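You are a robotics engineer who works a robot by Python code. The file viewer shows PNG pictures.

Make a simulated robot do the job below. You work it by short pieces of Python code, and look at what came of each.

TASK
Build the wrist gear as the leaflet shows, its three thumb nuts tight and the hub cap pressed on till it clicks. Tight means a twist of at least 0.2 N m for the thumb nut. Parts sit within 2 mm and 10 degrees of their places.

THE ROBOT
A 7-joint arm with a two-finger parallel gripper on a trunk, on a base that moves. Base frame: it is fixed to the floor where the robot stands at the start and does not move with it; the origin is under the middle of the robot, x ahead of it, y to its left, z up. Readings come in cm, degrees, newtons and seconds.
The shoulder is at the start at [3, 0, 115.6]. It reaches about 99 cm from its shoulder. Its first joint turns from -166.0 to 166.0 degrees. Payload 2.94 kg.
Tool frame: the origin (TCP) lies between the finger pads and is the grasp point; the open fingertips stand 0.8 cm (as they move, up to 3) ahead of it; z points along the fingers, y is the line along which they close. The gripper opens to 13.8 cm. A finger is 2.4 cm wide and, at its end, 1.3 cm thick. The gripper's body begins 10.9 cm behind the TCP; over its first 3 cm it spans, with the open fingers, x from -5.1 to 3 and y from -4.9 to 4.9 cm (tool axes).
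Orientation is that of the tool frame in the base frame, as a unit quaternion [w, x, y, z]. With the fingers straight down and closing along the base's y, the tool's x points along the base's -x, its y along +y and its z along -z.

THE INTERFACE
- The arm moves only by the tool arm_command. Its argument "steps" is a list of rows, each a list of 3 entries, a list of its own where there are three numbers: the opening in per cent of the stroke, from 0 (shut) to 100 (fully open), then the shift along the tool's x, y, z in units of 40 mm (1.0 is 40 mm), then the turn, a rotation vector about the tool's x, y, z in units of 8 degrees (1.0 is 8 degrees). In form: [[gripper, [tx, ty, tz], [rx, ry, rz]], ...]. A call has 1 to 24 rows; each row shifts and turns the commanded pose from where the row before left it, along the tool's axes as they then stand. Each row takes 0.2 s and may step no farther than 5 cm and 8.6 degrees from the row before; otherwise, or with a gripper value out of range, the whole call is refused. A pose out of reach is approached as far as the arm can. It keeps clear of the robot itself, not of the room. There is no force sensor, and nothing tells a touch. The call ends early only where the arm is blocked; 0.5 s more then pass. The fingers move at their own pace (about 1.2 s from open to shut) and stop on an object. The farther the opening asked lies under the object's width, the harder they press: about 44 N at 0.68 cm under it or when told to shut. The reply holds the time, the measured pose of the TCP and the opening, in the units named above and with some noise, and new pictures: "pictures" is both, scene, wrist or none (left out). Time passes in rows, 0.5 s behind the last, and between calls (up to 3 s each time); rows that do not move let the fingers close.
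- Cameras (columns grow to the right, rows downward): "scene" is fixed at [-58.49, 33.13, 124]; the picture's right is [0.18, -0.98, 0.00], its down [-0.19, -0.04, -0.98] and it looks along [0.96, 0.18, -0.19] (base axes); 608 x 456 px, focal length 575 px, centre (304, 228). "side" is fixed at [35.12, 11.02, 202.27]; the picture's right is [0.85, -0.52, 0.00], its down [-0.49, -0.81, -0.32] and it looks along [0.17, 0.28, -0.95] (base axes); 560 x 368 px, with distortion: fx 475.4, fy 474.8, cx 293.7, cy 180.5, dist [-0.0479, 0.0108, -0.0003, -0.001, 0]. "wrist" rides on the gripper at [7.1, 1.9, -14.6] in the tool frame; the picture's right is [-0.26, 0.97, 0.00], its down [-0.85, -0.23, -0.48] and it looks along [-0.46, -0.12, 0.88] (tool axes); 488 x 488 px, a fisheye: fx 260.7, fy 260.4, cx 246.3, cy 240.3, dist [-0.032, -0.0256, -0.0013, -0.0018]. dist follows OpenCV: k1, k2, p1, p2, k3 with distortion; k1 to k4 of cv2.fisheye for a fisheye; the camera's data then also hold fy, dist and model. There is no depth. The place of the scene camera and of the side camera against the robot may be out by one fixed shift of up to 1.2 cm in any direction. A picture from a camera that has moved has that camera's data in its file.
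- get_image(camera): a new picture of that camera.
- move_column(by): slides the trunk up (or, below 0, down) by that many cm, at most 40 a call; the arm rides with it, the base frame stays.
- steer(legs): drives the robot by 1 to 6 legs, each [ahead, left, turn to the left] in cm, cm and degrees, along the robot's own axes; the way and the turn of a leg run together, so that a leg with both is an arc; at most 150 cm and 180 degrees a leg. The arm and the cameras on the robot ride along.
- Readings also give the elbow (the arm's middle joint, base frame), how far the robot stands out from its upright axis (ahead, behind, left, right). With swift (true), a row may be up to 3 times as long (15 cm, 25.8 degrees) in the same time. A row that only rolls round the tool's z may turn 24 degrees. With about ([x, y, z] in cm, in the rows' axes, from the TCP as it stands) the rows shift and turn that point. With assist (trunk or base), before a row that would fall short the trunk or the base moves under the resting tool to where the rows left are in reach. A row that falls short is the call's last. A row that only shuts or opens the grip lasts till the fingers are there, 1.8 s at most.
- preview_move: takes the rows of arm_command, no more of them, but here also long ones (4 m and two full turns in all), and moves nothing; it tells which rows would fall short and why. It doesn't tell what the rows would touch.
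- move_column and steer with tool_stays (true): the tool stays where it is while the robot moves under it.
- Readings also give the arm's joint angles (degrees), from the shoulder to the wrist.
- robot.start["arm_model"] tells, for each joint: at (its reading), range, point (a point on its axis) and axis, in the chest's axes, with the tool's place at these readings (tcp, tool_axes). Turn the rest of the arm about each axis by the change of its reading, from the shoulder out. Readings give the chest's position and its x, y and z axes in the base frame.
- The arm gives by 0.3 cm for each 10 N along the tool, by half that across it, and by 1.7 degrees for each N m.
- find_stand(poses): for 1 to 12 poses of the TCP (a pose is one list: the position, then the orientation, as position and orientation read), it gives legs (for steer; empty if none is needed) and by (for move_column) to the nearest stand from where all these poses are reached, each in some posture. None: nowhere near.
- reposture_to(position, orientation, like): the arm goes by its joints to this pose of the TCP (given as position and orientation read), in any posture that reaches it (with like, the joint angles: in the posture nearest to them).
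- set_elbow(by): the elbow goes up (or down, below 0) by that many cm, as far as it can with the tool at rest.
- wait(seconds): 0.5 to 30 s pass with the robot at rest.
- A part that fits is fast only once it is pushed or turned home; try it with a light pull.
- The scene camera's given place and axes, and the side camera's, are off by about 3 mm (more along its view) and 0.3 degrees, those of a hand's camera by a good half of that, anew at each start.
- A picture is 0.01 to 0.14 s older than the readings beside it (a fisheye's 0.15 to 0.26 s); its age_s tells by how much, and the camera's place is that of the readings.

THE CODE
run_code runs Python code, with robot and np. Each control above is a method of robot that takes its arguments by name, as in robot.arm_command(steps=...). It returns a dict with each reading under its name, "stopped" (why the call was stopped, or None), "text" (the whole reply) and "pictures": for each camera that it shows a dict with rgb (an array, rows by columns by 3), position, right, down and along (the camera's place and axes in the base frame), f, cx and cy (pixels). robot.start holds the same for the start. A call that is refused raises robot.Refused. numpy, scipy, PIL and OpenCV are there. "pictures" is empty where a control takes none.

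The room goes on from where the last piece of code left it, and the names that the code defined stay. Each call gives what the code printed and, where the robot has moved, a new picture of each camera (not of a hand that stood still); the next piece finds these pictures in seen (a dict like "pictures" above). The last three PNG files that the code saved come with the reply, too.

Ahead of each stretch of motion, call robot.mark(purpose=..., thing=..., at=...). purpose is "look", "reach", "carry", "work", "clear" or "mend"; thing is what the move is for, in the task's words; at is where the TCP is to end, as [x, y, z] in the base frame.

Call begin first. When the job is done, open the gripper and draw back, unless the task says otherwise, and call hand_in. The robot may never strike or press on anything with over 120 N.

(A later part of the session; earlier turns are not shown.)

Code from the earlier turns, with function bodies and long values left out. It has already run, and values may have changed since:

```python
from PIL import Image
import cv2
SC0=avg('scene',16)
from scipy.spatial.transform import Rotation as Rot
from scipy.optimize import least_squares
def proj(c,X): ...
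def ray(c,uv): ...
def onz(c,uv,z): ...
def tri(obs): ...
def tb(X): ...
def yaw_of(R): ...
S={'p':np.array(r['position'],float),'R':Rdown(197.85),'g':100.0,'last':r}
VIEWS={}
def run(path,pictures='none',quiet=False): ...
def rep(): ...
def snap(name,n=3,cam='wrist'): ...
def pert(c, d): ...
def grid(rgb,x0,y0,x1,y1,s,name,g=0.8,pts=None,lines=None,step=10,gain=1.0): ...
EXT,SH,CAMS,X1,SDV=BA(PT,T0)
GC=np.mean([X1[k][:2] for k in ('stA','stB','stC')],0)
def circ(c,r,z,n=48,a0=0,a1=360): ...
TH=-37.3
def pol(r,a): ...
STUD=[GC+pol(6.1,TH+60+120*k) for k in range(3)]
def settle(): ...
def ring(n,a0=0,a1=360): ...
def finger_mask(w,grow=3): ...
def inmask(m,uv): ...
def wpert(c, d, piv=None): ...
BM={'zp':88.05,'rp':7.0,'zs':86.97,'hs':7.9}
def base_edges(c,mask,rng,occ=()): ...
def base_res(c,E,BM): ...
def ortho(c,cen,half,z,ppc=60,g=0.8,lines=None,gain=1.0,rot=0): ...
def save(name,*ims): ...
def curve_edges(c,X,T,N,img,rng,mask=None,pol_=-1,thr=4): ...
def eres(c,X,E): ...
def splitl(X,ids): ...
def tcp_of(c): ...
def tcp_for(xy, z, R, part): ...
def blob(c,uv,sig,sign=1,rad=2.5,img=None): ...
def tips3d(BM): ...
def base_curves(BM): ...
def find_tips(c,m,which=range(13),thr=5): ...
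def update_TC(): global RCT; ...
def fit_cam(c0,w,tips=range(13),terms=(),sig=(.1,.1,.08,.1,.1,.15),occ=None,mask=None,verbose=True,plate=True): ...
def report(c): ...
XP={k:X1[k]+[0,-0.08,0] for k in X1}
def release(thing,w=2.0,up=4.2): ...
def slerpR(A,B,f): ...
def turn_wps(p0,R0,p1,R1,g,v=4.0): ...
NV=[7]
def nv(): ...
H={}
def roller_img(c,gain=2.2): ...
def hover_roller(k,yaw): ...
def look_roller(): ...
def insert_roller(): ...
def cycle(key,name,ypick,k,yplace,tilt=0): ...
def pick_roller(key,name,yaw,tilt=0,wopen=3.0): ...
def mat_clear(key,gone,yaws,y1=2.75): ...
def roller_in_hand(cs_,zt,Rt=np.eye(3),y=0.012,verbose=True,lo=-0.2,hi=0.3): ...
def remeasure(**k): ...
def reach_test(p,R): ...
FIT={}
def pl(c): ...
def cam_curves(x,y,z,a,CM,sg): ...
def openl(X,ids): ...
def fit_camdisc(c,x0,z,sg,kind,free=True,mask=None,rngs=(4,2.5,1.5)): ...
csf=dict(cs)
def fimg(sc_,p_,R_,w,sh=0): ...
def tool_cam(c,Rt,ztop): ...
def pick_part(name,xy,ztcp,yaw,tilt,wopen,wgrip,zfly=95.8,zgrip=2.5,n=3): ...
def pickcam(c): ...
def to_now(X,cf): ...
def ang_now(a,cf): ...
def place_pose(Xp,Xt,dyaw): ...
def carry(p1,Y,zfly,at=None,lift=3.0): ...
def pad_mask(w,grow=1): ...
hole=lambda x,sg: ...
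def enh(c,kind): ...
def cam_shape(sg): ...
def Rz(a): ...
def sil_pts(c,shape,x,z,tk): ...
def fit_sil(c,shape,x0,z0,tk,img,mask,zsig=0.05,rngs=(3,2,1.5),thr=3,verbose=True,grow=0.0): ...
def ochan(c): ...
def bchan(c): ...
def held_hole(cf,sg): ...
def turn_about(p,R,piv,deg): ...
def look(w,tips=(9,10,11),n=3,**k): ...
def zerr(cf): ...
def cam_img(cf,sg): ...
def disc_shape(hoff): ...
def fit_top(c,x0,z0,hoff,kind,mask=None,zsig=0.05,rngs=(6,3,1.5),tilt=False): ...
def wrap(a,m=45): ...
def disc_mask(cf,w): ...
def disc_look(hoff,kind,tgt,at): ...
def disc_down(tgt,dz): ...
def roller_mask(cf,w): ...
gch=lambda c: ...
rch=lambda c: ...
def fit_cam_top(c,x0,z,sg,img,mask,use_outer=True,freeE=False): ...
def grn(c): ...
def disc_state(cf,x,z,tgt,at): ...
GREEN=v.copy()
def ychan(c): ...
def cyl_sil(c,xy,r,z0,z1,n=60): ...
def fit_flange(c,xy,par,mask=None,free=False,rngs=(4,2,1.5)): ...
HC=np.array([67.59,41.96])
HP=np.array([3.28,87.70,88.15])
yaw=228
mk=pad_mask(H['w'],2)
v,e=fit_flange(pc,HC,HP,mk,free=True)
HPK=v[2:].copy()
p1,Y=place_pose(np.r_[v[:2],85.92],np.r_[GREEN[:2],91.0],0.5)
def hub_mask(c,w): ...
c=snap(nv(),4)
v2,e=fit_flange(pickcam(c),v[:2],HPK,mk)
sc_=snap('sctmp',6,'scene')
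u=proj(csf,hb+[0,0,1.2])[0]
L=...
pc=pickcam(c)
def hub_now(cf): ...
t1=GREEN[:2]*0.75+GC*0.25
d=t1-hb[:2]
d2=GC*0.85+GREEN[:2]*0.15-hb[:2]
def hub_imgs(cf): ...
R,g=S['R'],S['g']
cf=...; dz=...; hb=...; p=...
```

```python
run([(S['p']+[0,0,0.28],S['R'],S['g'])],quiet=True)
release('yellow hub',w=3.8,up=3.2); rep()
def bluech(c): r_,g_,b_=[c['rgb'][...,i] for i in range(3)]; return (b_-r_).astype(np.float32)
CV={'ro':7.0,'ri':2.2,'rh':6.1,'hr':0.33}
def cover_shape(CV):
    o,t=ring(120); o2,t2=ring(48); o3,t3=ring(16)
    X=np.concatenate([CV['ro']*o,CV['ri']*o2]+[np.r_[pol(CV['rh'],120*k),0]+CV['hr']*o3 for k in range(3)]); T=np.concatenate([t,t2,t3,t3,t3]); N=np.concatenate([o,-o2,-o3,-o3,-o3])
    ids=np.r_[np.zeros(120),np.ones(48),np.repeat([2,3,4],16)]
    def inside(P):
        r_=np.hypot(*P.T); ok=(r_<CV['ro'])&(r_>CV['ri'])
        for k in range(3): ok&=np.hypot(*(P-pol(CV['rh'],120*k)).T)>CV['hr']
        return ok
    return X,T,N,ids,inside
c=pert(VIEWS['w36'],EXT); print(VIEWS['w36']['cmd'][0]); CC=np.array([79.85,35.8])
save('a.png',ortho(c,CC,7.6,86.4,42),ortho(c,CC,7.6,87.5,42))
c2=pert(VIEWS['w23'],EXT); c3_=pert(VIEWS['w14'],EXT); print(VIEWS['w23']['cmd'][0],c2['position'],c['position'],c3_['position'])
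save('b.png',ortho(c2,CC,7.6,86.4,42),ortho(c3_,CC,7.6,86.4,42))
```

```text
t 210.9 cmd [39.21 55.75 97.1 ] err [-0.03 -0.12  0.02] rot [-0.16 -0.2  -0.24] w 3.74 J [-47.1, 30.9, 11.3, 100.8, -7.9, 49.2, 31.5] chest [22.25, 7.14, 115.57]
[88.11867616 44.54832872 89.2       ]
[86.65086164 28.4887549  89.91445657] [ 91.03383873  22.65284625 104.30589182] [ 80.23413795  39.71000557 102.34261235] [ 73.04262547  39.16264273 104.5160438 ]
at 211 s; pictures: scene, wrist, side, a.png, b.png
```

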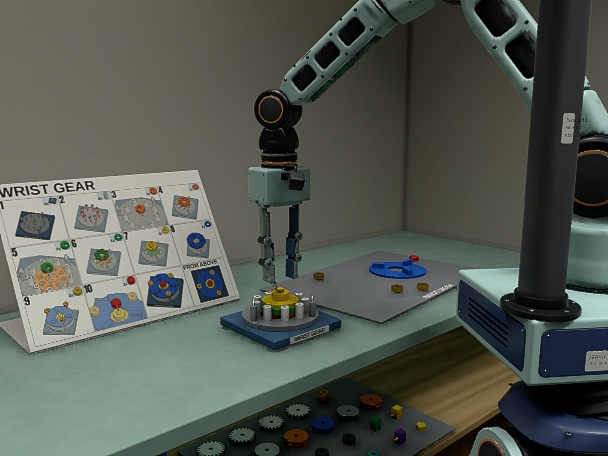

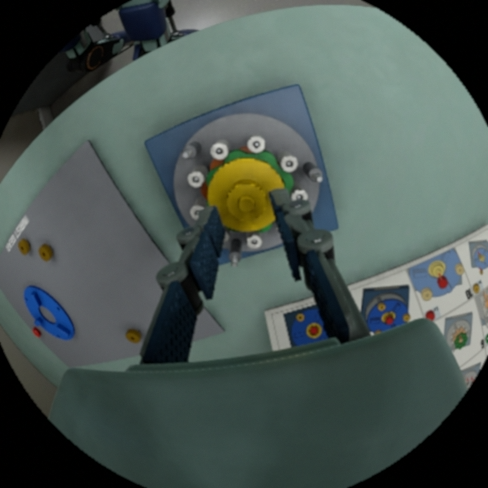

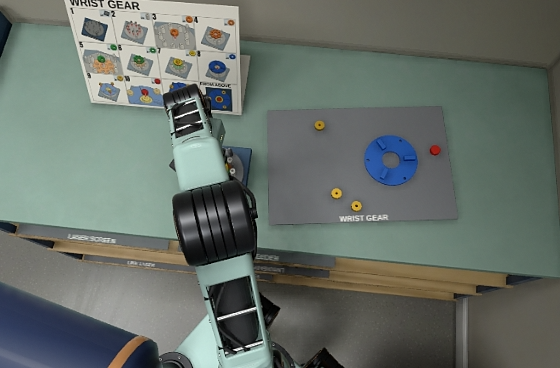

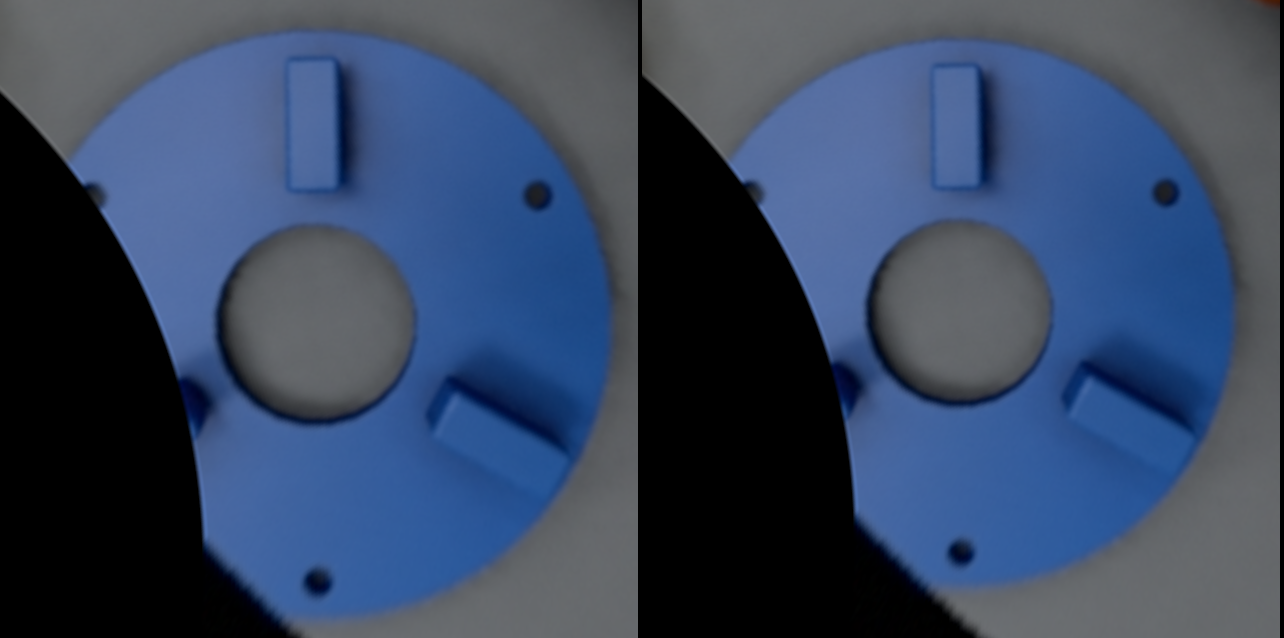

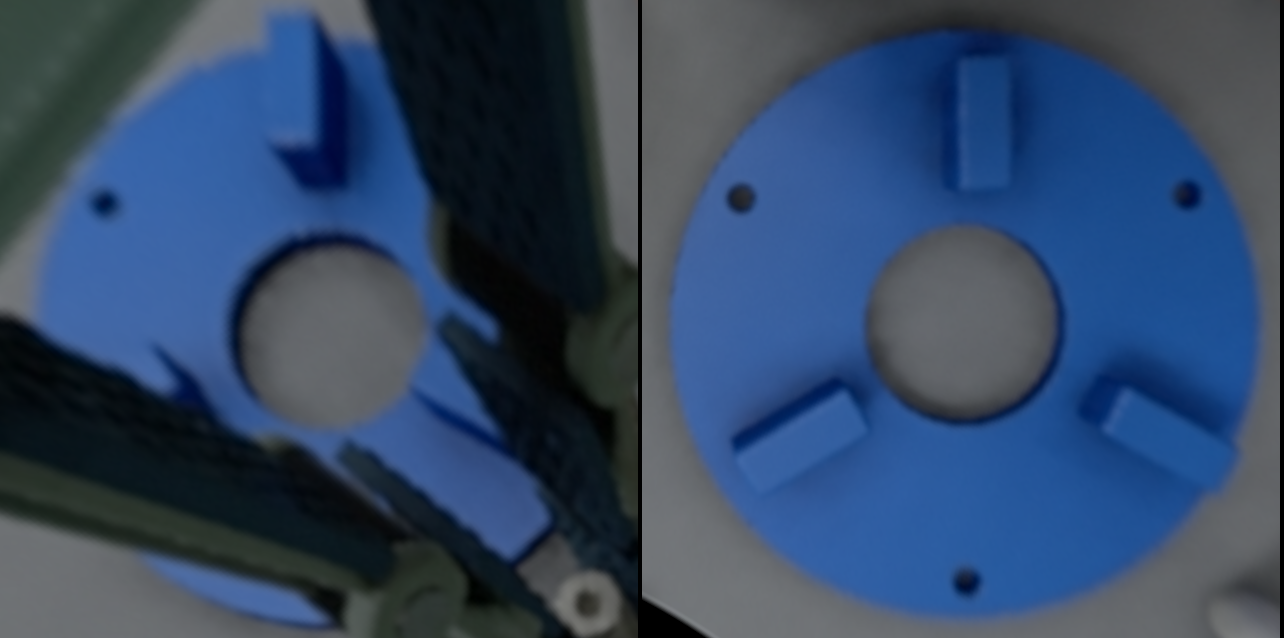

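```python
def fit_cover(c,x0,z0,mask,free=False,zsig=0.05,rngs=(6,3,1.5),tilt=False):
    v=np.r_[x0,z0,0,0,[CV[k] for k in CV]]; cv0=v[6:].copy()
    Qf=lambda v:Rot.from_rotvec(np.radians([v[4],v[5],0])).as_matrix()@Rz(v[2])
    def W(v): return cover_shape(dict(zip(CV,v[6:])))[0]@Qf(v).T+[v[0],v[1],v[3]]
    _,T,N,ids,_=cover_shape(CV); img=c['rgb'][...,2].astype(np.float32); img2=bluech(c)
    for rng in rngs:
        Q=Qf(v); Xw=W(v); away=((c['position']-Xw)*(N@Q.T)).sum(1)<0.5
        E1=curve_edges(c,Xw,T@Q.T,N@Q.T,img2,rng,mask,thr=2.5); keep=away[E1[0]]|(ids[E1[0]]>=2); E_=tuple(e[keep] for e in E1)
        s=least_squares(lambda v:np.r_[eres(c,W(v),E_)/0.25,(v[3]-z0)/zsig,v[4:6]/(3 if tilt else 0.01),(v[6:]-cv0)/(0.3 if free else [0.001,0.001,0.001,0.05])],v,loss='soft_l1'); v=s.x
    print(' cover',v.round(3),'n',len(E_[0]),'rms',eres(c,W(v),E_).std().round(2)); return v,splitl(W(v),ids),E_
np.set_printoptions(suppress=True)
CV['ri']=2.35; vs=[]
for vn in ('w14','w36'):
    c=pert(VIEWS[vn],EXT); v,L,_=fit_cover(c,[79.87,35.72,30.2],86.35,finger_mask(2,0),free=True,zsig=0.005); vs.append(v)
v=np.mean(vs,0); CV.update(zip(CV,v[6:]*[6.1/v[8],6.1/v[8],6.1/v[8],1])); print(CV); COV=v[:3].copy()
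yaw=COV[2]+240; rib=COV[:2]+pol(4.45,COV[2]+60)
c=pick_part('blue cover',rib-0.07*pol(1,yaw)-[0.03,0.03],89.45,yaw,0,2.6,0.0,zgrip=0,n=4,zfly=96.5)
print(H['w']); pc=pickcam(c)
v,L,E_=fit_cover(pc,COV,86.35,pad_mask(H['w'],2)|finger_mask(H['w'],0),zsig=0.2,tilt=True)
grid(pc['rgb'],110,20,380,260,4,'a.png',lines=[proj(pc,l) for l in L],gain=1.2)
```

```text
cover [79.957 35.653 30.474 86.35   0.002 -0.003  7.032  2.385  6.131  0.295] n 176 rms 0.12
 cover [79.758 35.636 30.349 86.35   0.     0.     7.058  2.397  6.133  0.297] n 108 rms 0.12
{'ro': np.float64(7.007681968522974), 'ri': np.float64(2.378729696138469), 'rh': np.float64(6.1), 'hr': np.float64(0.29601819166600124)}
t 216.0 cmd [79.8  40.13 89.45] err [0.05 0.11 0.07] rot [-0.08 -0.08 -0.17] w 1.2 J [-4.5, 57.7, 15.4, 65.4, -15.3, 58.8, -51.6] chest [22.26, 7.16, 115.57]
 cam tcp [79.79 40.15 89.62] z used 89.53
1.2
 cover [79.819 35.644 30.536 86.386  0.203 -0.064  7.007  2.378  6.1    0.296] n 156 rms 0.14
at 216 s; pictures: scene, wrist, side, a.png
```

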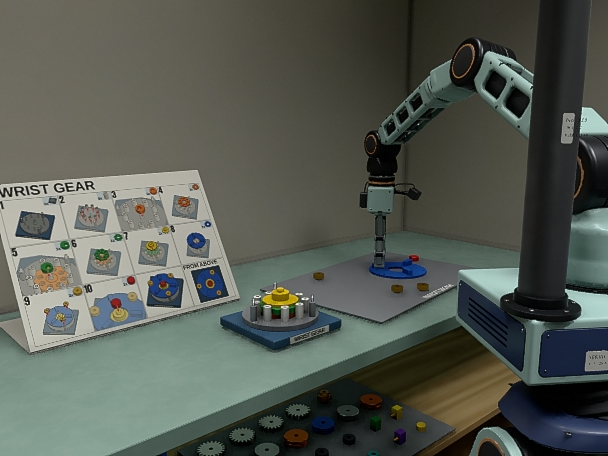

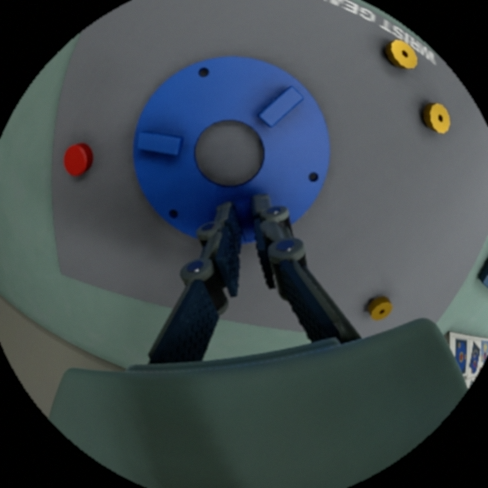

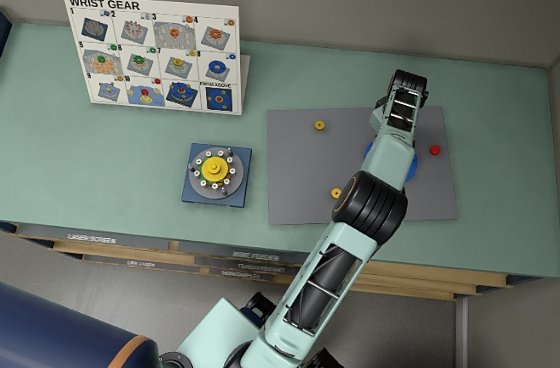

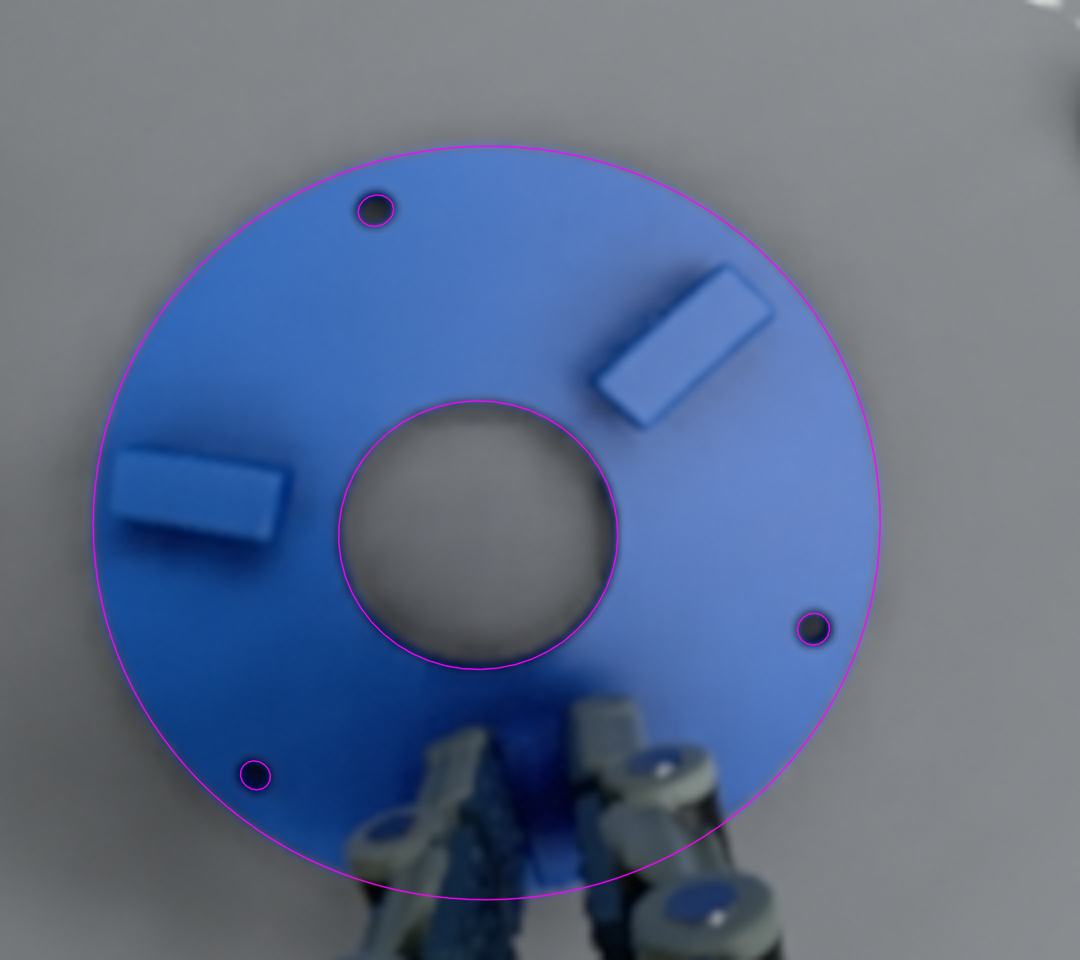

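```python
for k in ('ro','ri','rh'): CV[k]*=BM['rst']/6.1
v,L,E_=fit_cover(pc,v[:3],86.4,pad_mask(H['w'],2)|finger_mask(H['w'],0),zsig=0.2,tilt=True,rngs=(2,1.5))
H['x']=v[:3].copy(); H['z']=v[3]; CT=0.45; AS=TH+60
p1,Y=place_pose(np.r_[v[:2],v[3]-CT],np.r_[GC,92.6],wrap(AS-v[2],120)); p1=p1+[-0.02,0.0,-0.03]; print(p1,yaw_of(Y))
carry(p1,Y,97.6,at=p1-[0,0,1.95],lift=4.5)
def cover_mask(c,w):
    m=(finger_mask(w)).astype(np.uint8); P=proj(pickcam(c),np.r_[circ(H['x'],7.2,H['z']),circ(H['x'],7.2,H['z']-CT)])
    cv2.fillConvexPoly(m,cv2.convexHull(P.astype(np.int32)),1); return m>0
def cover_look():
    c=snap(nv(),4); w=H['w']; m=cover_mask(c,w)
    o,t=ring(40); terms=[]
    cf=fit_cam(pert(c,EXT),w,tips=[],mask=m,plate=False); report(cf); H['cf']=cf; pc=pickcam(c)
    v,L,E_=fit_cover(pc,H['x'],H['z'],pad_mask(w,2)|finger_mask(w,0),zsig=0.2,tilt=True,rngs=(3,1.5)); H['v']=v
    ct=to_now(np.r_[v[:2],v[3]],cf); print(' top',ct.round(3),'off',(ct[:2]-GC).round(3),'turn',wrap(AS-ang_now(v[2],cf),120).round(2)); H['ct']=ct; H['da']=wrap(AS-ang_now(v[2],cf),120)
    sq=base_curves(BM)[1][0].reshape(4,-1,3)
    LL=[proj(pc,l) for l in L]+[(proj(cf,circ(GC,r_,z)),(255,0,0)) for r_,z in ((1.55,91.98),(0.62,92.5))]+[(proj(cf,circ(q,0.25,92.1)),(0,255,255)) for q in STUD]+[(proj(cf,s_),(255,255,0)) for s_ in sq]
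    grid(c['rgb'],95,15,385,285,4,'a.png',lines=LL,gain=1.2); return cf
cf=cover_look()
```

```text
cover [79.809 35.631 30.536 86.478  0.203 -0.064  6.971  2.366  6.069  0.295] n 156 rms 0.14
[39.70127029 60.10630754 96.07057098] 262.5357034036586
t 220.5 cmd [39.7  60.11 96.07] err [0.05 0.15 0.07] rot [0.09 0.08 0.08] w 1.2 J [-43.9, 38.5, 17.9, 90.7, -13.7, 53.0, 1.6] chest [22.26, 7.16, 115.57]
 fit d [ 0.03  0.   -0.02  0.   -0.02 -0.03] rim 0  sq 25 0.15 tips 0 
 true tcp [39.75  60.202 96.138] -cmd [0.049 0.096 0.067] rot [-0.07  0.11  0.03]
 cover [79.798 35.63  30.419 86.448 -0.011 -0.321  6.971  2.366  6.068  0.317] n 157 rms 0.21
 top [39.132 55.736 93.063] off [0.014 0.093] turn 0.09
at 220 s; pictures: scene, wrist, side, a.png
```

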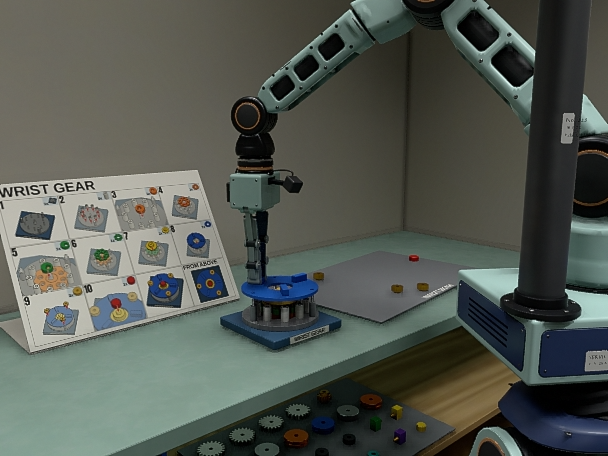

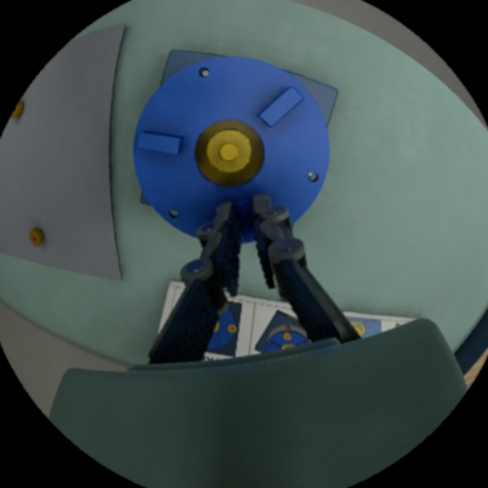

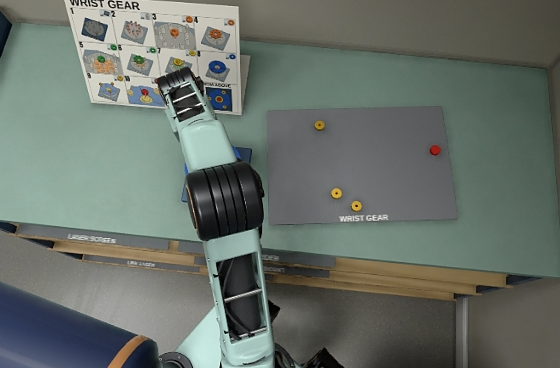

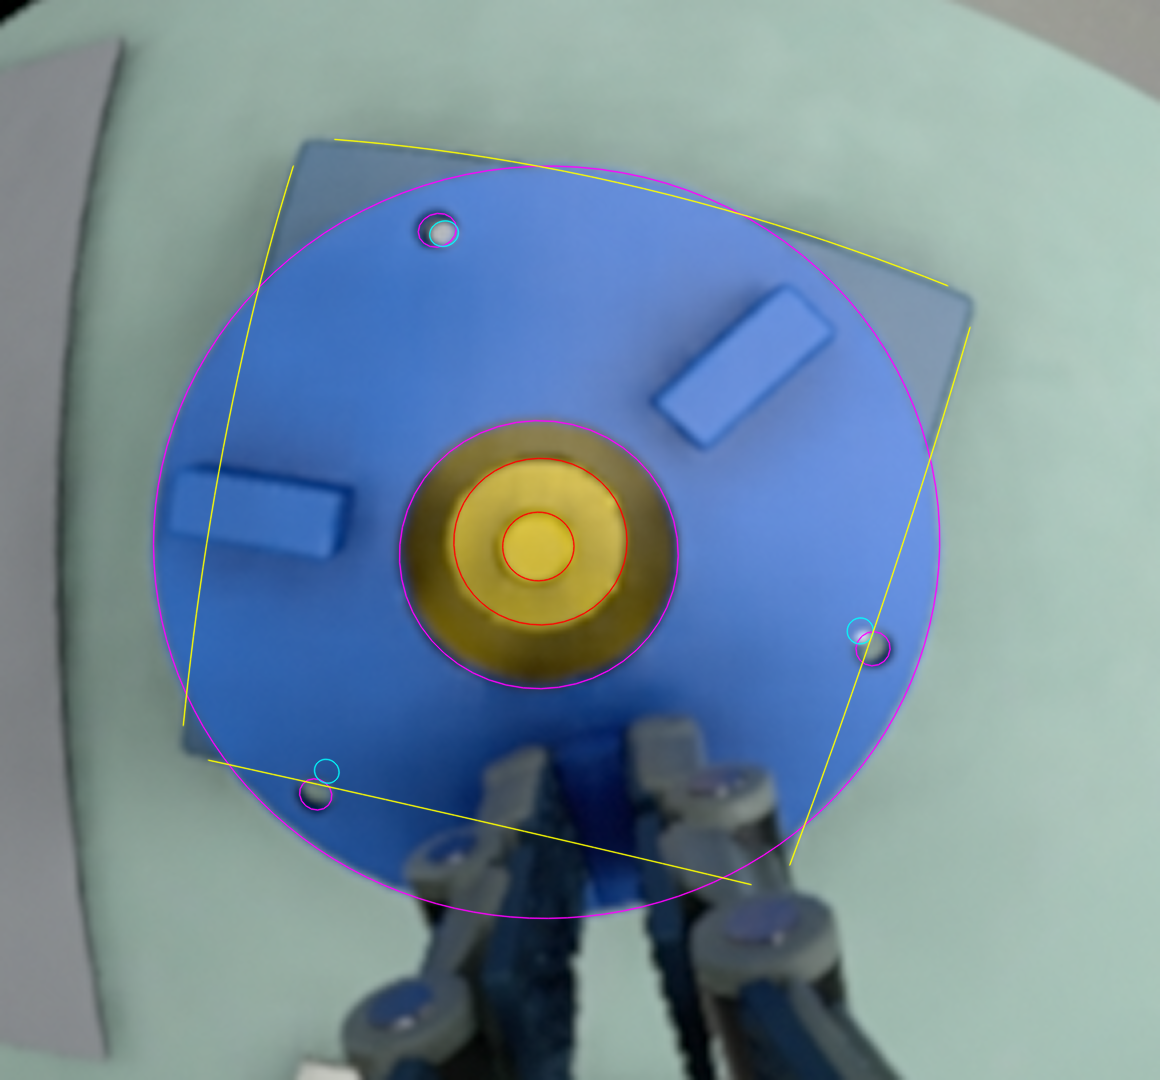

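```python
d=-(H['ct'][:2]-GC)*0.85; p=S['p']+np.r_[d,0]; R,g=S['R'],S['g']
run([(p-[0,0,z],R,g) for z in (0.05,0.2,0.5,0.85)],quiet=True); settle(); rep(); cf=cover_look()
if zerr(cf)<0.16 and np.abs(H['v'][4:6]).max()<1.2:
    dz=H['ct'][2]-CT-90.65+0.15; p=S['p']+np.r_[-(H['ct'][:2]-GC)*0.5,0]
    run([(p-[0,0,z],R,g) for z in (0.4,0.8,dz-0.15,dz)],quiet=True); settle(); rep(); cf=cover_look()
```

```text
t 222.0 cmd [39.69 60.03 95.22] err [0.11 0.25 0.07] rot [0.09 0.08 0.08] w 1.2 J [-44.0, 39.0, 17.7, 91.3, -13.9, 51.9, 1.8] chest [22.26, 7.16, 115.57]
 fit d [ 0.09  0.01 -0.06  0.   -0.03  0.01] rim 0  sq 30 0.17 tips 0 
 true tcp [39.712 60.088 95.375] -cmd [0.022 0.061 0.155] rot [0.04 0.22 0.  ]
 cover [79.811 35.632 30.466 86.463 -0.038  0.027  6.971  2.366  6.069  0.318] n 158 rms 0.21
 top [39.098 55.628 92.309] off [-0.019 -0.015] turn 0.07
t 223.5 cmd [39.7  60.03 93.86] err [0.   0.09 0.57] rot [0.   0.   0.08] w 1.2 J [-44.2, 40.0, 17.4, 91.4, -14.3, 50.9, 2.1] chest [22.4, 7.02, 115.66]
 fit d [ 0.06 -0.    0.01 -0.   -0.03 -0.04] rim 0  sq 37 0.17 tips 0 
 true tcp [39.725 60.035 94.399] -cmd [0.026 0.    0.537] rot [-0.03  0.05  0.02]
 cover [79.801 35.633 30.475 86.484 -0.067 -0.154  6.971  2.366  6.069  0.336] n 149 rms 0.27
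 top [39.112 55.573 91.357] off [-0.006 -0.07 ] turn 0.04
at 224 s; pictures: scene, wrist, side, a.png
```

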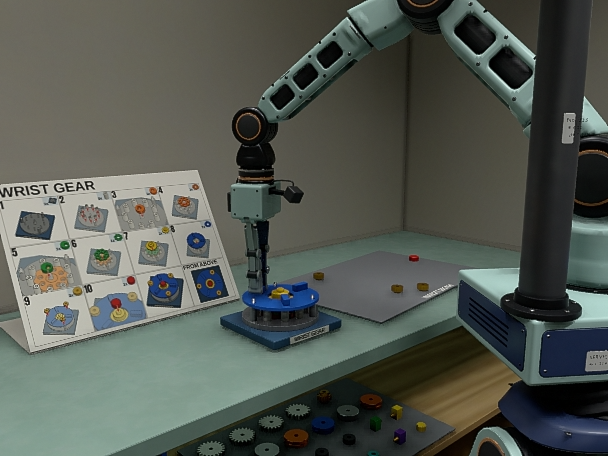

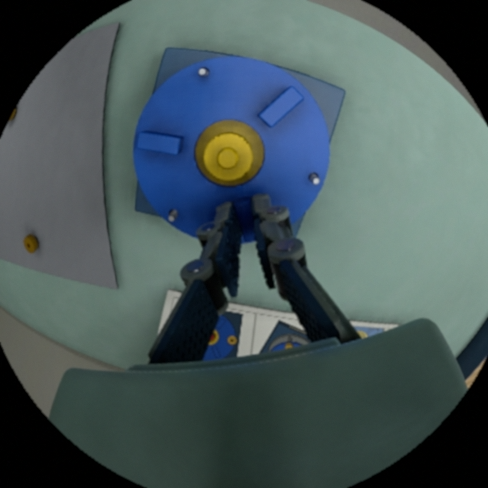

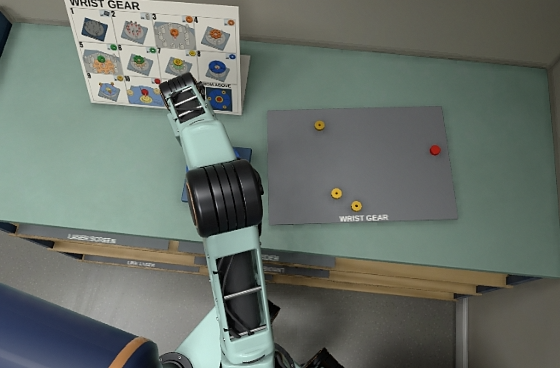

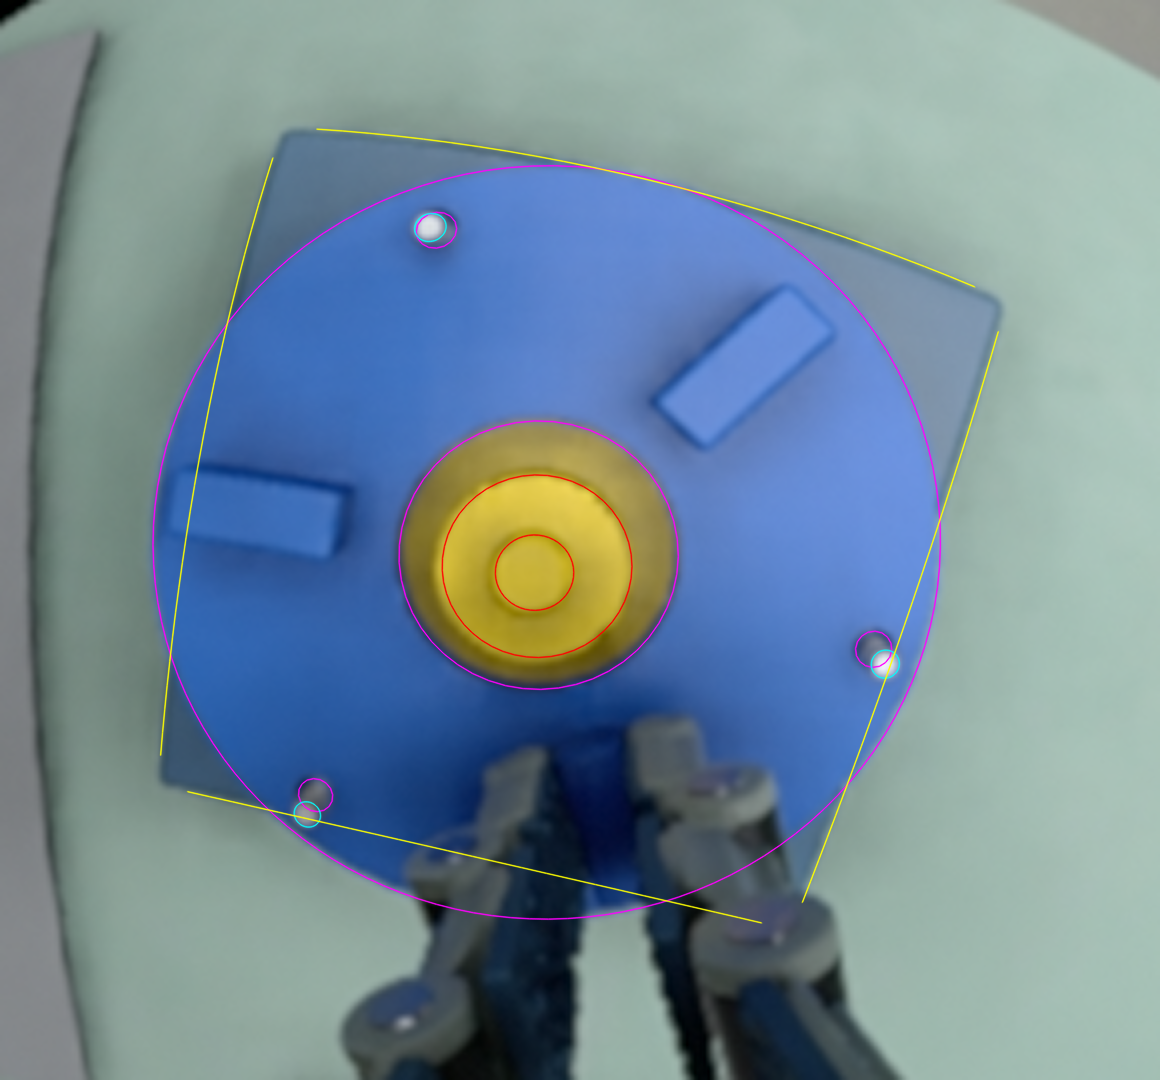

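```python
sc_=snap('sctmp',4,'scene'); u=proj(csf,np.r_[GC,90.5])[0]
Lp=[proj(csf,circ(q,0.55,90.75)) for q in STUD]+[proj(csf,circ(q,0.25,92.12)) for q in STUD]
a=grid(sc_['rgb'],u[0]-44,u[1]-20,u[0]+44,u[1]+22,14,None,gain=1.4,lines=[proj(csf,circ(GC,7.0,z)) for z in (90.75,91.3)])
b=grid(SC0['rgb'],u[0]-44,u[1]-20,u[0]+44,u[1]+22,14,None,gain=1.2,lines=Lp)
Image.fromarray(np.concatenate([a,b],0)).save('a.png')
ims=[]
for k,vn in (('N2','w41'),('N3','w17'),('N1','w8')):
    c=pert(VIEWS[vn],EXT); u=proj(c,XP[k])[0]; ims.append(grid(c['rgb'],u[0]-28,u[1]-28,u[0]+28,u[1]+28,7,None,gain=1.4,lines=[proj(c,circ(XP[k],1.35,87.27))]))
u=proj(csf,XP['N2'])[0]; ims.append(grid(sc_['rgb'],u[0]-10,u[1]-8,u[0]+10,u[1]+12,19,None,gain=1.5,lines=[proj(csf,circ(XP['N2'],1.35,z)) for z in (87.27,85.92)]))
save('b.png',*ims)
```

```text
at 224 s; pictures: a.png, b.png
```

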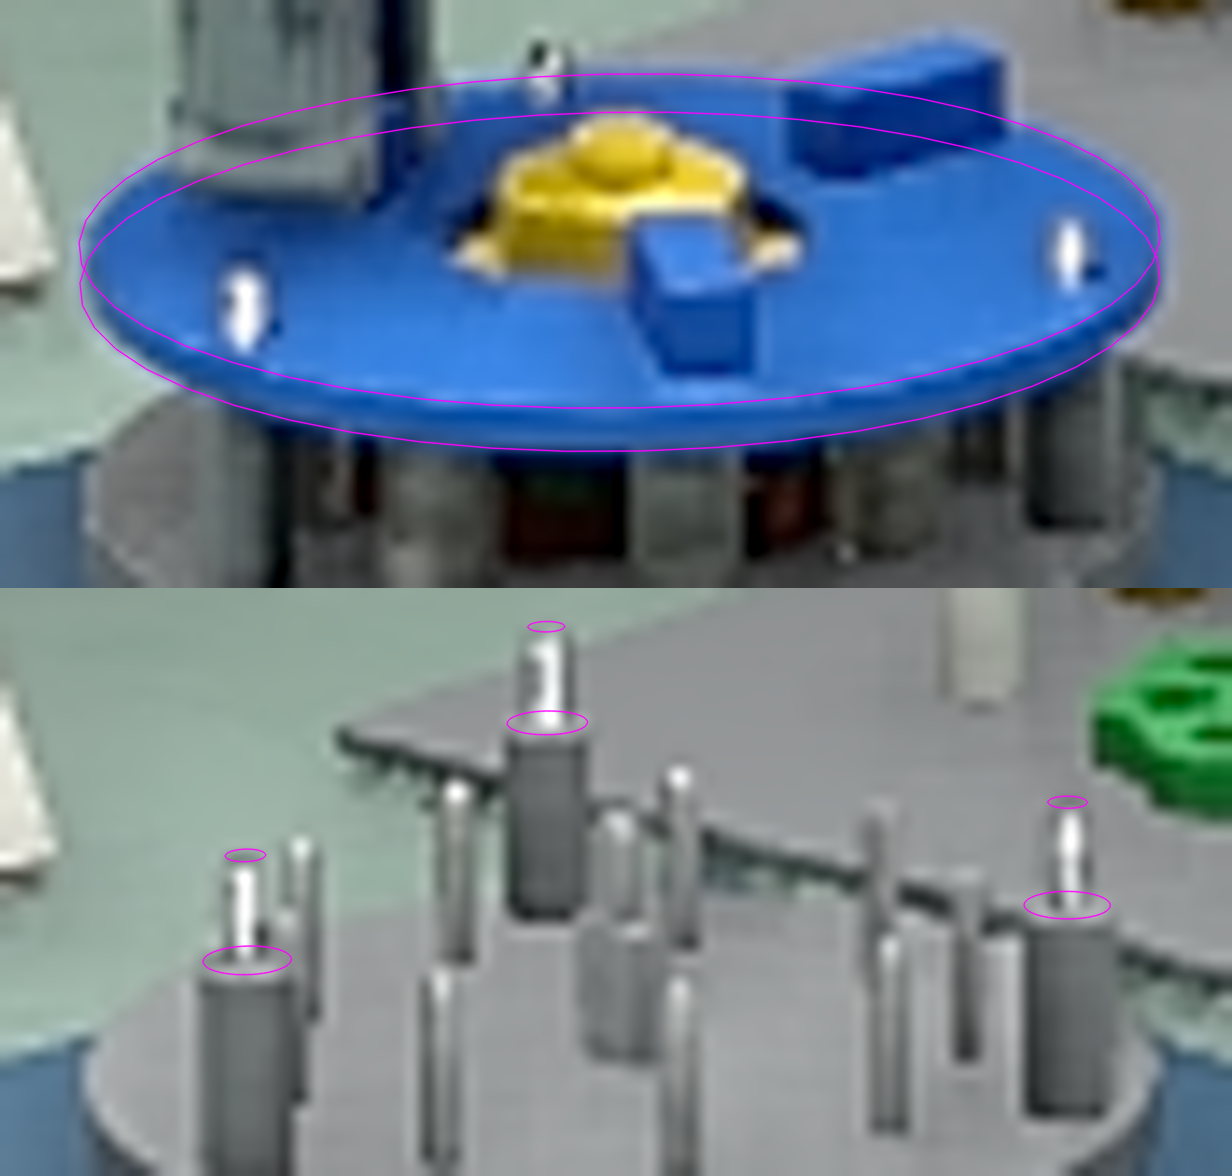

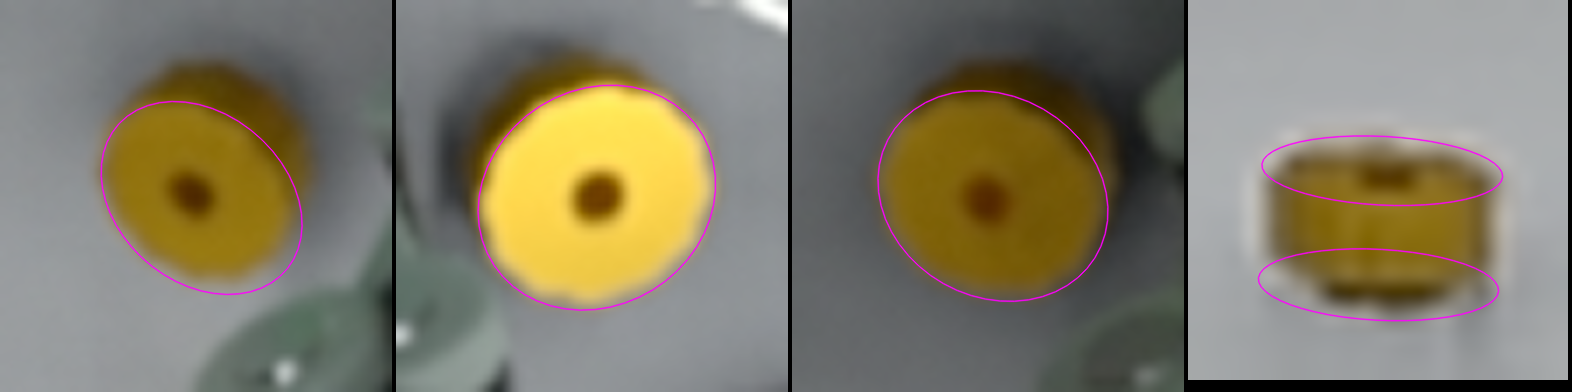

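```python
run([(S['p']+[0,0,0.48],S['R'],S['g'])],quiet=True)
release('blue cover',w=2.0,up=3.0); rep()
NP={}
for k in ('N1','N2','N3'):
    E_=[]
    for vn,d in VIEWS.items():
        if vn.startswith('w') and vn not in('w0','w1'):
            c=pert(d,EXT); dd=c['position']-XP[k]; dist=np.linalg.norm(dd); uv=proj(c,XP[k]); w=d['read']['gripper_width']
            if dist<25 and not inmask(finger_mask(w,3),uv)[0] and np.hypot(*dd[:2])<dd[2]*1.1:
                q,val=blob(c,uv[0],0.27*260/dist/1.4,-1,rad=4,img=c['rgb'][...,1].astype(np.float32))
                if q is not None and val>4: E_.append(np.r_[c['position'],ray(c,q)[0]])
    E_=np.array(E_); A=sum(np.eye(3)-np.outer(e[3:],e[3:]) for e in E_); b=sum((np.eye(3)-np.outer(e[3:],e[3:]))@e[:3] for e in E_)
    P=np.array([e[:3]+e[3:]*(87.2-e[2])/e[5] for e in E_]); NP[k]=np.median(P,0); print(k,len(E_),np.linalg.solve(A,b).round(2),NP[k].round(2),P.std(0).round(2))
rows=[];rhs=[]
for vn,c in FIT.items():
    if int(vn[1:])>=8 and int(vn[1:])<=28:
        p_,R_=tcp_of(c); e=p_-c['cmd'][0]; Rm=c['cmd'][1]
        for i in range(2): rows.append(np.r_[np.eye(2)[i],Rm[i,:2]]); rhs.append(e[i])
sol,res_,_,_=np.linalg.lstsq(np.array(rows),np.array(rhs),rcond=None); print('bias, tool offset',sol.round(3),np.sqrt(res_/len(rhs)))
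print('leaflet',tb(onz(CAMS['sd'],[[92,103],[242,114]],85.8)),[tb(tri([(CAMS['sd'],np.array([238.8,6.5])),(CAMS['sc'],np.array([197.8,170.0]))])[0])],tb(np.r_[STUD[0],0]),tb(np.r_[STUD[1],0]))
```

```text
t 225.5 cmd [39.7  60.03 97.34] err [-0.01  0.12  0.04] rot [0.09 0.08 0.08] w 2.01 J [-43.8, 37.2, 18.1, 90.5, -13.3, 54.4, 1.4] chest [22.23, 7.11, 115.56]
N1 2 [68.96 53.47 87.33] [69.02 53.53 87.2 ] [0.07 0.01 0.  ]
N2 6 [62.47 35.23 87.31] [62.43 35.21 87.2 ] [0.1  0.03 0.  ]
N3 7 [64.9  29.75 87.3 ] [64.92 29.71 87.2 ] [0.1  0.06 0.  ]
bias, tool offset [-0.021 -0.004 -0.119  0.04 ] [0.04669996]
leaflet [[-40.4  85.6  85.8]
 [  1.4  86.2  85.8]] [array([[  1.3, 101. , 111.6]])] [[ 0.6 73.2  0. ]] [[-8.5 68.   0. ]]
at 225 s; pictures: scene, wrist, side
```

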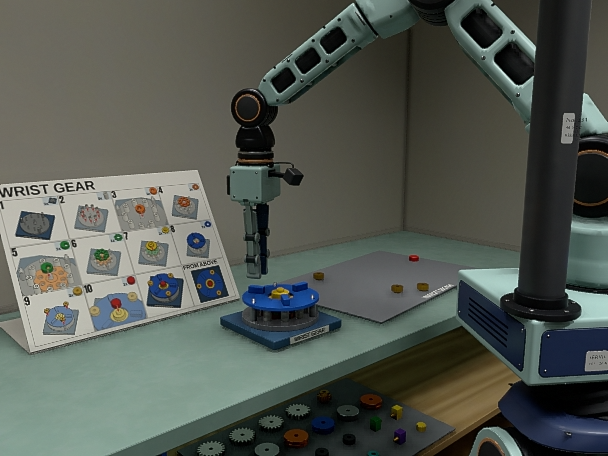

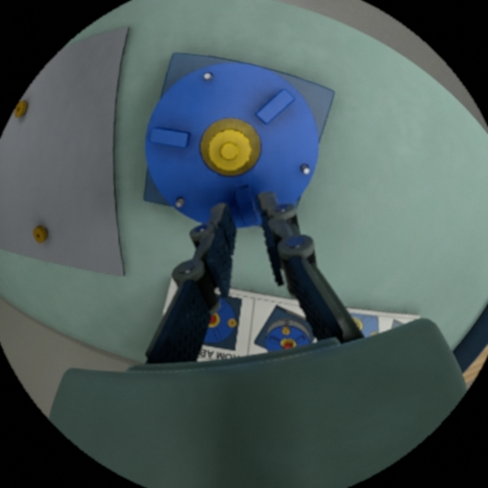

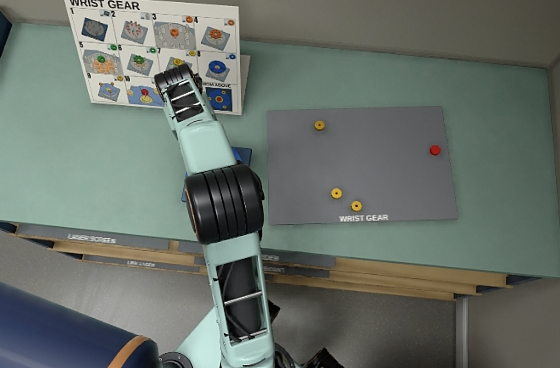

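```python
settle(); c=snap(nv(),4)
COVP=np.array([GC[0],GC[1],AS,91.3])
def cover_term(c,COVP,nuts=()):
    X,T,N,ids,_=cover_shape(CV); Q=Rz(COVP[2]); X=X@Q.T+[COVP[0],COVP[1],COVP[3]]; T=T@Q.T; N=N@Q.T
    face=((c['position']-X)*N).sum(1); keep=(ids<2)&(face<0.3); return X[keep],T[keep],N[keep],ids[keep]
def occ_mask(c,nuts,w,cap=False):
    m=finger_mask(w).astype(np.uint8)
    def hull(P): cv2.fillConvexPoly(m,cv2.convexHull(proj(c,P).astype(np.int32)),1)
    for k in nuts: hull(np.r_[circ(STUD[k],1.6,91.3),circ(STUD[k],1.6,93.2)])
    for k in range(3):
        a=AS+60+120*k; hull(np.array([np.r_[GC+pol(r_,a)+pol(t_,a+90),z] for r_ in (3.0,6.4) for t_ in (-0.8,0.8) for z in (91.3,92.6)]))
    hull(np.r_[circ(GC,1.7,90.6),circ(GC,1.7,92.1),circ(GC,1.45,93.2 if cap else 92.0)])
    return m>0
def fit_cam2(c0,w,nuts=(),tips=(9,10,11),freecov=False,extra=None,sig=(.1,.1,.08,.1,.1,.15),cap=False,verbose=True,freebase=False):
    x=np.zeros(9); img=bluech(c0); lum=c0['rgb'][...,1].astype(np.float32); m0=finger_mask(w)
    if extra is not None: m0=m0|extra
    for it,rng in enumerate((4,2,1.5)):
        c=wpert(c0,x[:6]); m=occ_mask(c,nuts,w,cap)|m0
        m2=m.astype(np.uint8); cv2.fillConvexPoly(m2,cv2.convexHull(proj(c,np.r_[circ(GC,7.25,91.3),circ(GC,7.25,90.7),circ(GC,7.25,88)]).astype(np.int32)),1)
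        E=base_edges(c,m2>0,rng,()); E[0]=(np.zeros(0,int),np.zeros((0,2)),np.zeros((0,2)))
        X,T,N,ids=cover_term(c,COVP); Ec=curve_edges(c,X+x[6:],T,N,img,rng,m,thr=3)
        I,Q=find_tips(c,m0,[t for t in tips if t-9 not in nuts]) if it else (np.zeros(0,int),np.zeros((0,2))); TP=tips3d(BM)
        def f(x):
            c=wpert(c0,x[:6]); a,b=base_res(c,E,BM)
            return np.concatenate([x[:6]/np.array(sig),x[6:]/(0.15 if freecov else 0.005),b/0.6,((proj(c,TP[I])-Q)/0.3).ravel() if len(I) else [],eres(c,X+x[6:],Ec)/0.5])
        s=least_squares(f,x,loss='soft_l1'); x=s.x
    c=wpert(c0,x[:6]); a,b=base_res(c,E,BM)
    if verbose: print(' fit d',x[:6].round(2),'cov',x[6:].round(3),len(Ec[0]),eres(c,X+x[6:],Ec).std().round(2),'sq',len(b),b.std().round(2) if len(b) else '','tips',len(I),(proj(c,TP[I])-Q).std().round(2) if len(I) else '')
    c['dcov']=x[6:]; c['Ec']=Ec[1]; return c
cf=fit_cam2(pert(c,EXT),2.0,freecov=True); report(cf)
cfb=fit_cam2(pert(VIEWS['w%d'%(NV[0]-1)],EXT),1.2,freecov=True)
COVP[[0,1,3]]+=(cf['dcov']+cfb['dcov'])/2; print(COVP)
grid(cf['rgb'],125,35,355,250,4,'a.png',pts=cf['Ec'],lines=[proj(cf,circ(q,0.25,92.16)) for q in STUD]+[proj(cf,circ(GC,r_,z)) for r_,z in ((1.55,91.98),(0.62,92.5))])
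```

```text
fit d [ 0.04  0.03 -0.01  0.03 -0.03 -0.03] cov [-0.001 -0.07   0.082] 106 0.23 sq 42 0.17 tips 3 0.14
 true tcp [39.674 60.135 97.449] -cmd [-0.025  0.1    0.107] rot [-0.05  0.04  0.07]
 fit d [ 0.06  0.    0.03 -0.01 -0.03 -0.02] cov [-0.007 -0.073  0.059] 104 0.21 sq 37 0.18 tips 3 0.09
[39.11393459 55.57213807 22.66006358 91.37051173]
at 226 s; pictures: scene, wrist, side, a.png
```

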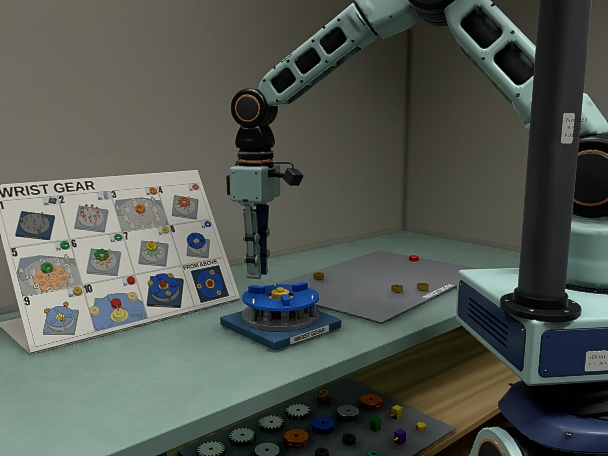

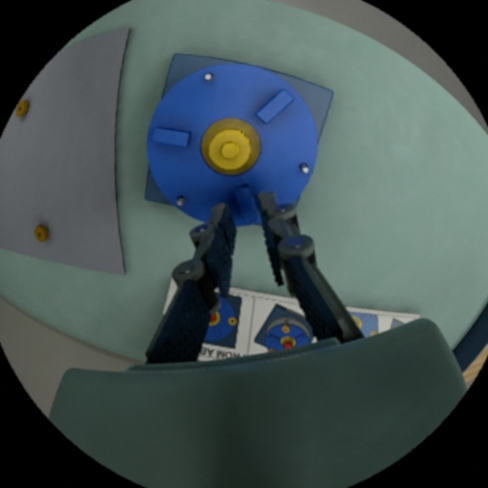

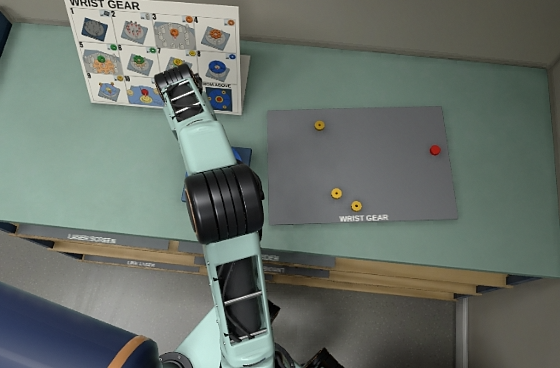

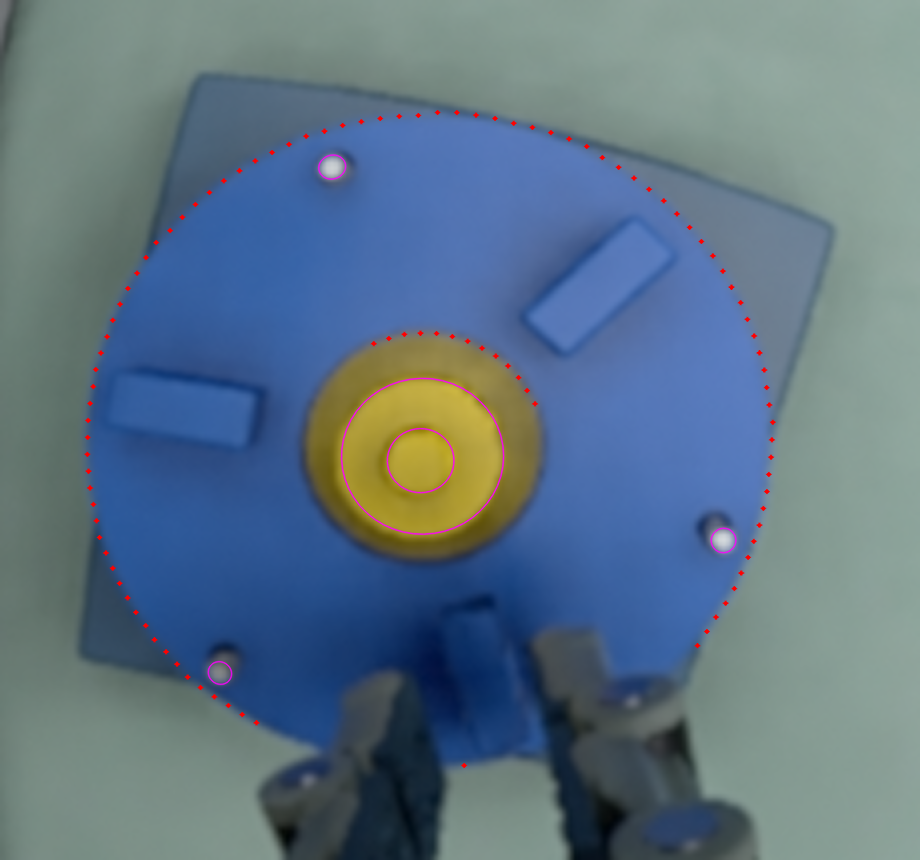

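```python
cs_=snap('sctmp',3,'scene'); sd_=snap('sdtmp',3,'side'); cw=snap('wtmp',3)
save('a.png',grid(cs_['rgb'],0,0,608,456,2,None))
save('b.png',grid(sd_['rgb'],0,0,560,368,2,None))
save('c.png',grid(cw['rgb'],0,0,488,488,2,None))
for k in VIEWS:
    v=VIEWS[k]
    if v.get('model')=='fisheye' and 'cmd' in v:
        d=[np.linalg.norm(NP[n]-v['position']) for n in NP]
        uv=proj(v,np.array(list(NP.values())))
        print(k,v['cmd'][0].round(1),np.round(d,0),uv.round(0).tolist()) if min(d)<30 else None
```

```text
w2 [52.6 47.  97. ] [35. 30. 32.] [[193.0, 309.0], [104.0, 180.0], [65.0, 168.0]]
w3 [52.9 47.5 90. ] [30. 24. 28.] [[186.0, 352.0], [67.0, 206.0], [27.0, 191.0]]
w8 [63.1 55.3 89.9] [21. 23. 27.] [[173.0, 246.0], [83.0, 43.0], [47.0, 47.0]]
w11 [74.7 51.3 89.9] [19. 22. 24.] [[330.0, 196.0], [258.0, -30.0], [192.0, -39.0]]
w14 [75.3 45.9 89.9] [23. 21. 21.] [[345.0, 270.0], [368.0, 37.0], [309.0, -14.0]]
w17 [70.1 27.4 89.9] [37. 24. 20.] [[298.0, 389.0], [351.0, 278.0], [320.0, 228.0]]
w22 [42.5 58.7 91.9] [29. 31. 35.] [[79.0, 17.0], [255.0, -52.0], [268.0, -49.0]]
w26 [90.3 27.7 89.9] [38. 31. 27.] [[502.0, 230.0], [478.0, 83.0], [445.0, 46.0]]
w29 [94.3 40.9 89.8] [26. 26. 25.] [[456.0, 36.0], [268.0, 37.0], [219.0, 34.0]]
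w36 [88.1 44.5 89.2] [23. 24. 24.] [[459.0, 89.0], [296.0, -43.0], [224.0, -44.0]]
w41 [52.9 38.6 89.3] [34. 22. 24.] [[220.0, 381.0], [131.0, 257.0], [74.0, 229.0]]
w42 [52.9 38.6 89.3] [34. 22. 24.] [[220.0, 381.0], [130.0, 257.0], [74.0, 229.0]]
w43 [53.1 38.6 88.8] [34. 22. 24.] [[222.0, 380.0], [132.0, 256.0], [75.0, 228.0]]
w44 [53.1 38.6 89.9] [34. 23. 24.] [[222.0, 377.0], [133.0, 252.0], [77.0, 224.0]]
w45 [53.5 38.5 88.8] [33. 21. 23.] [[225.0, 384.0], [134.0, 258.0], [74.0, 229.0]]
w52 [60.  30.9 89. ] [35. 20. 20.] [[322.0, 383.0], [263.0, 277.0], [187.0, 254.0]]
w58 [60.7 49.1 88.9] [23. 22. 26.] [[266.0, 319.0], [71.0, 194.0], [31.0, 207.0]]
w62 [67.7 42.  91.5] [25. 19. 21.] [[342.0, 282.0], [207.0, 103.0], [130.0, 102.0]]
w67 [79.8 40.1 89.4] [28. 23. 22.] [[382.0, 311.0], [440.0, 119.0], [404.0, 54.0]]
at 226 s; pictures: a.png, b.png, c.png
```

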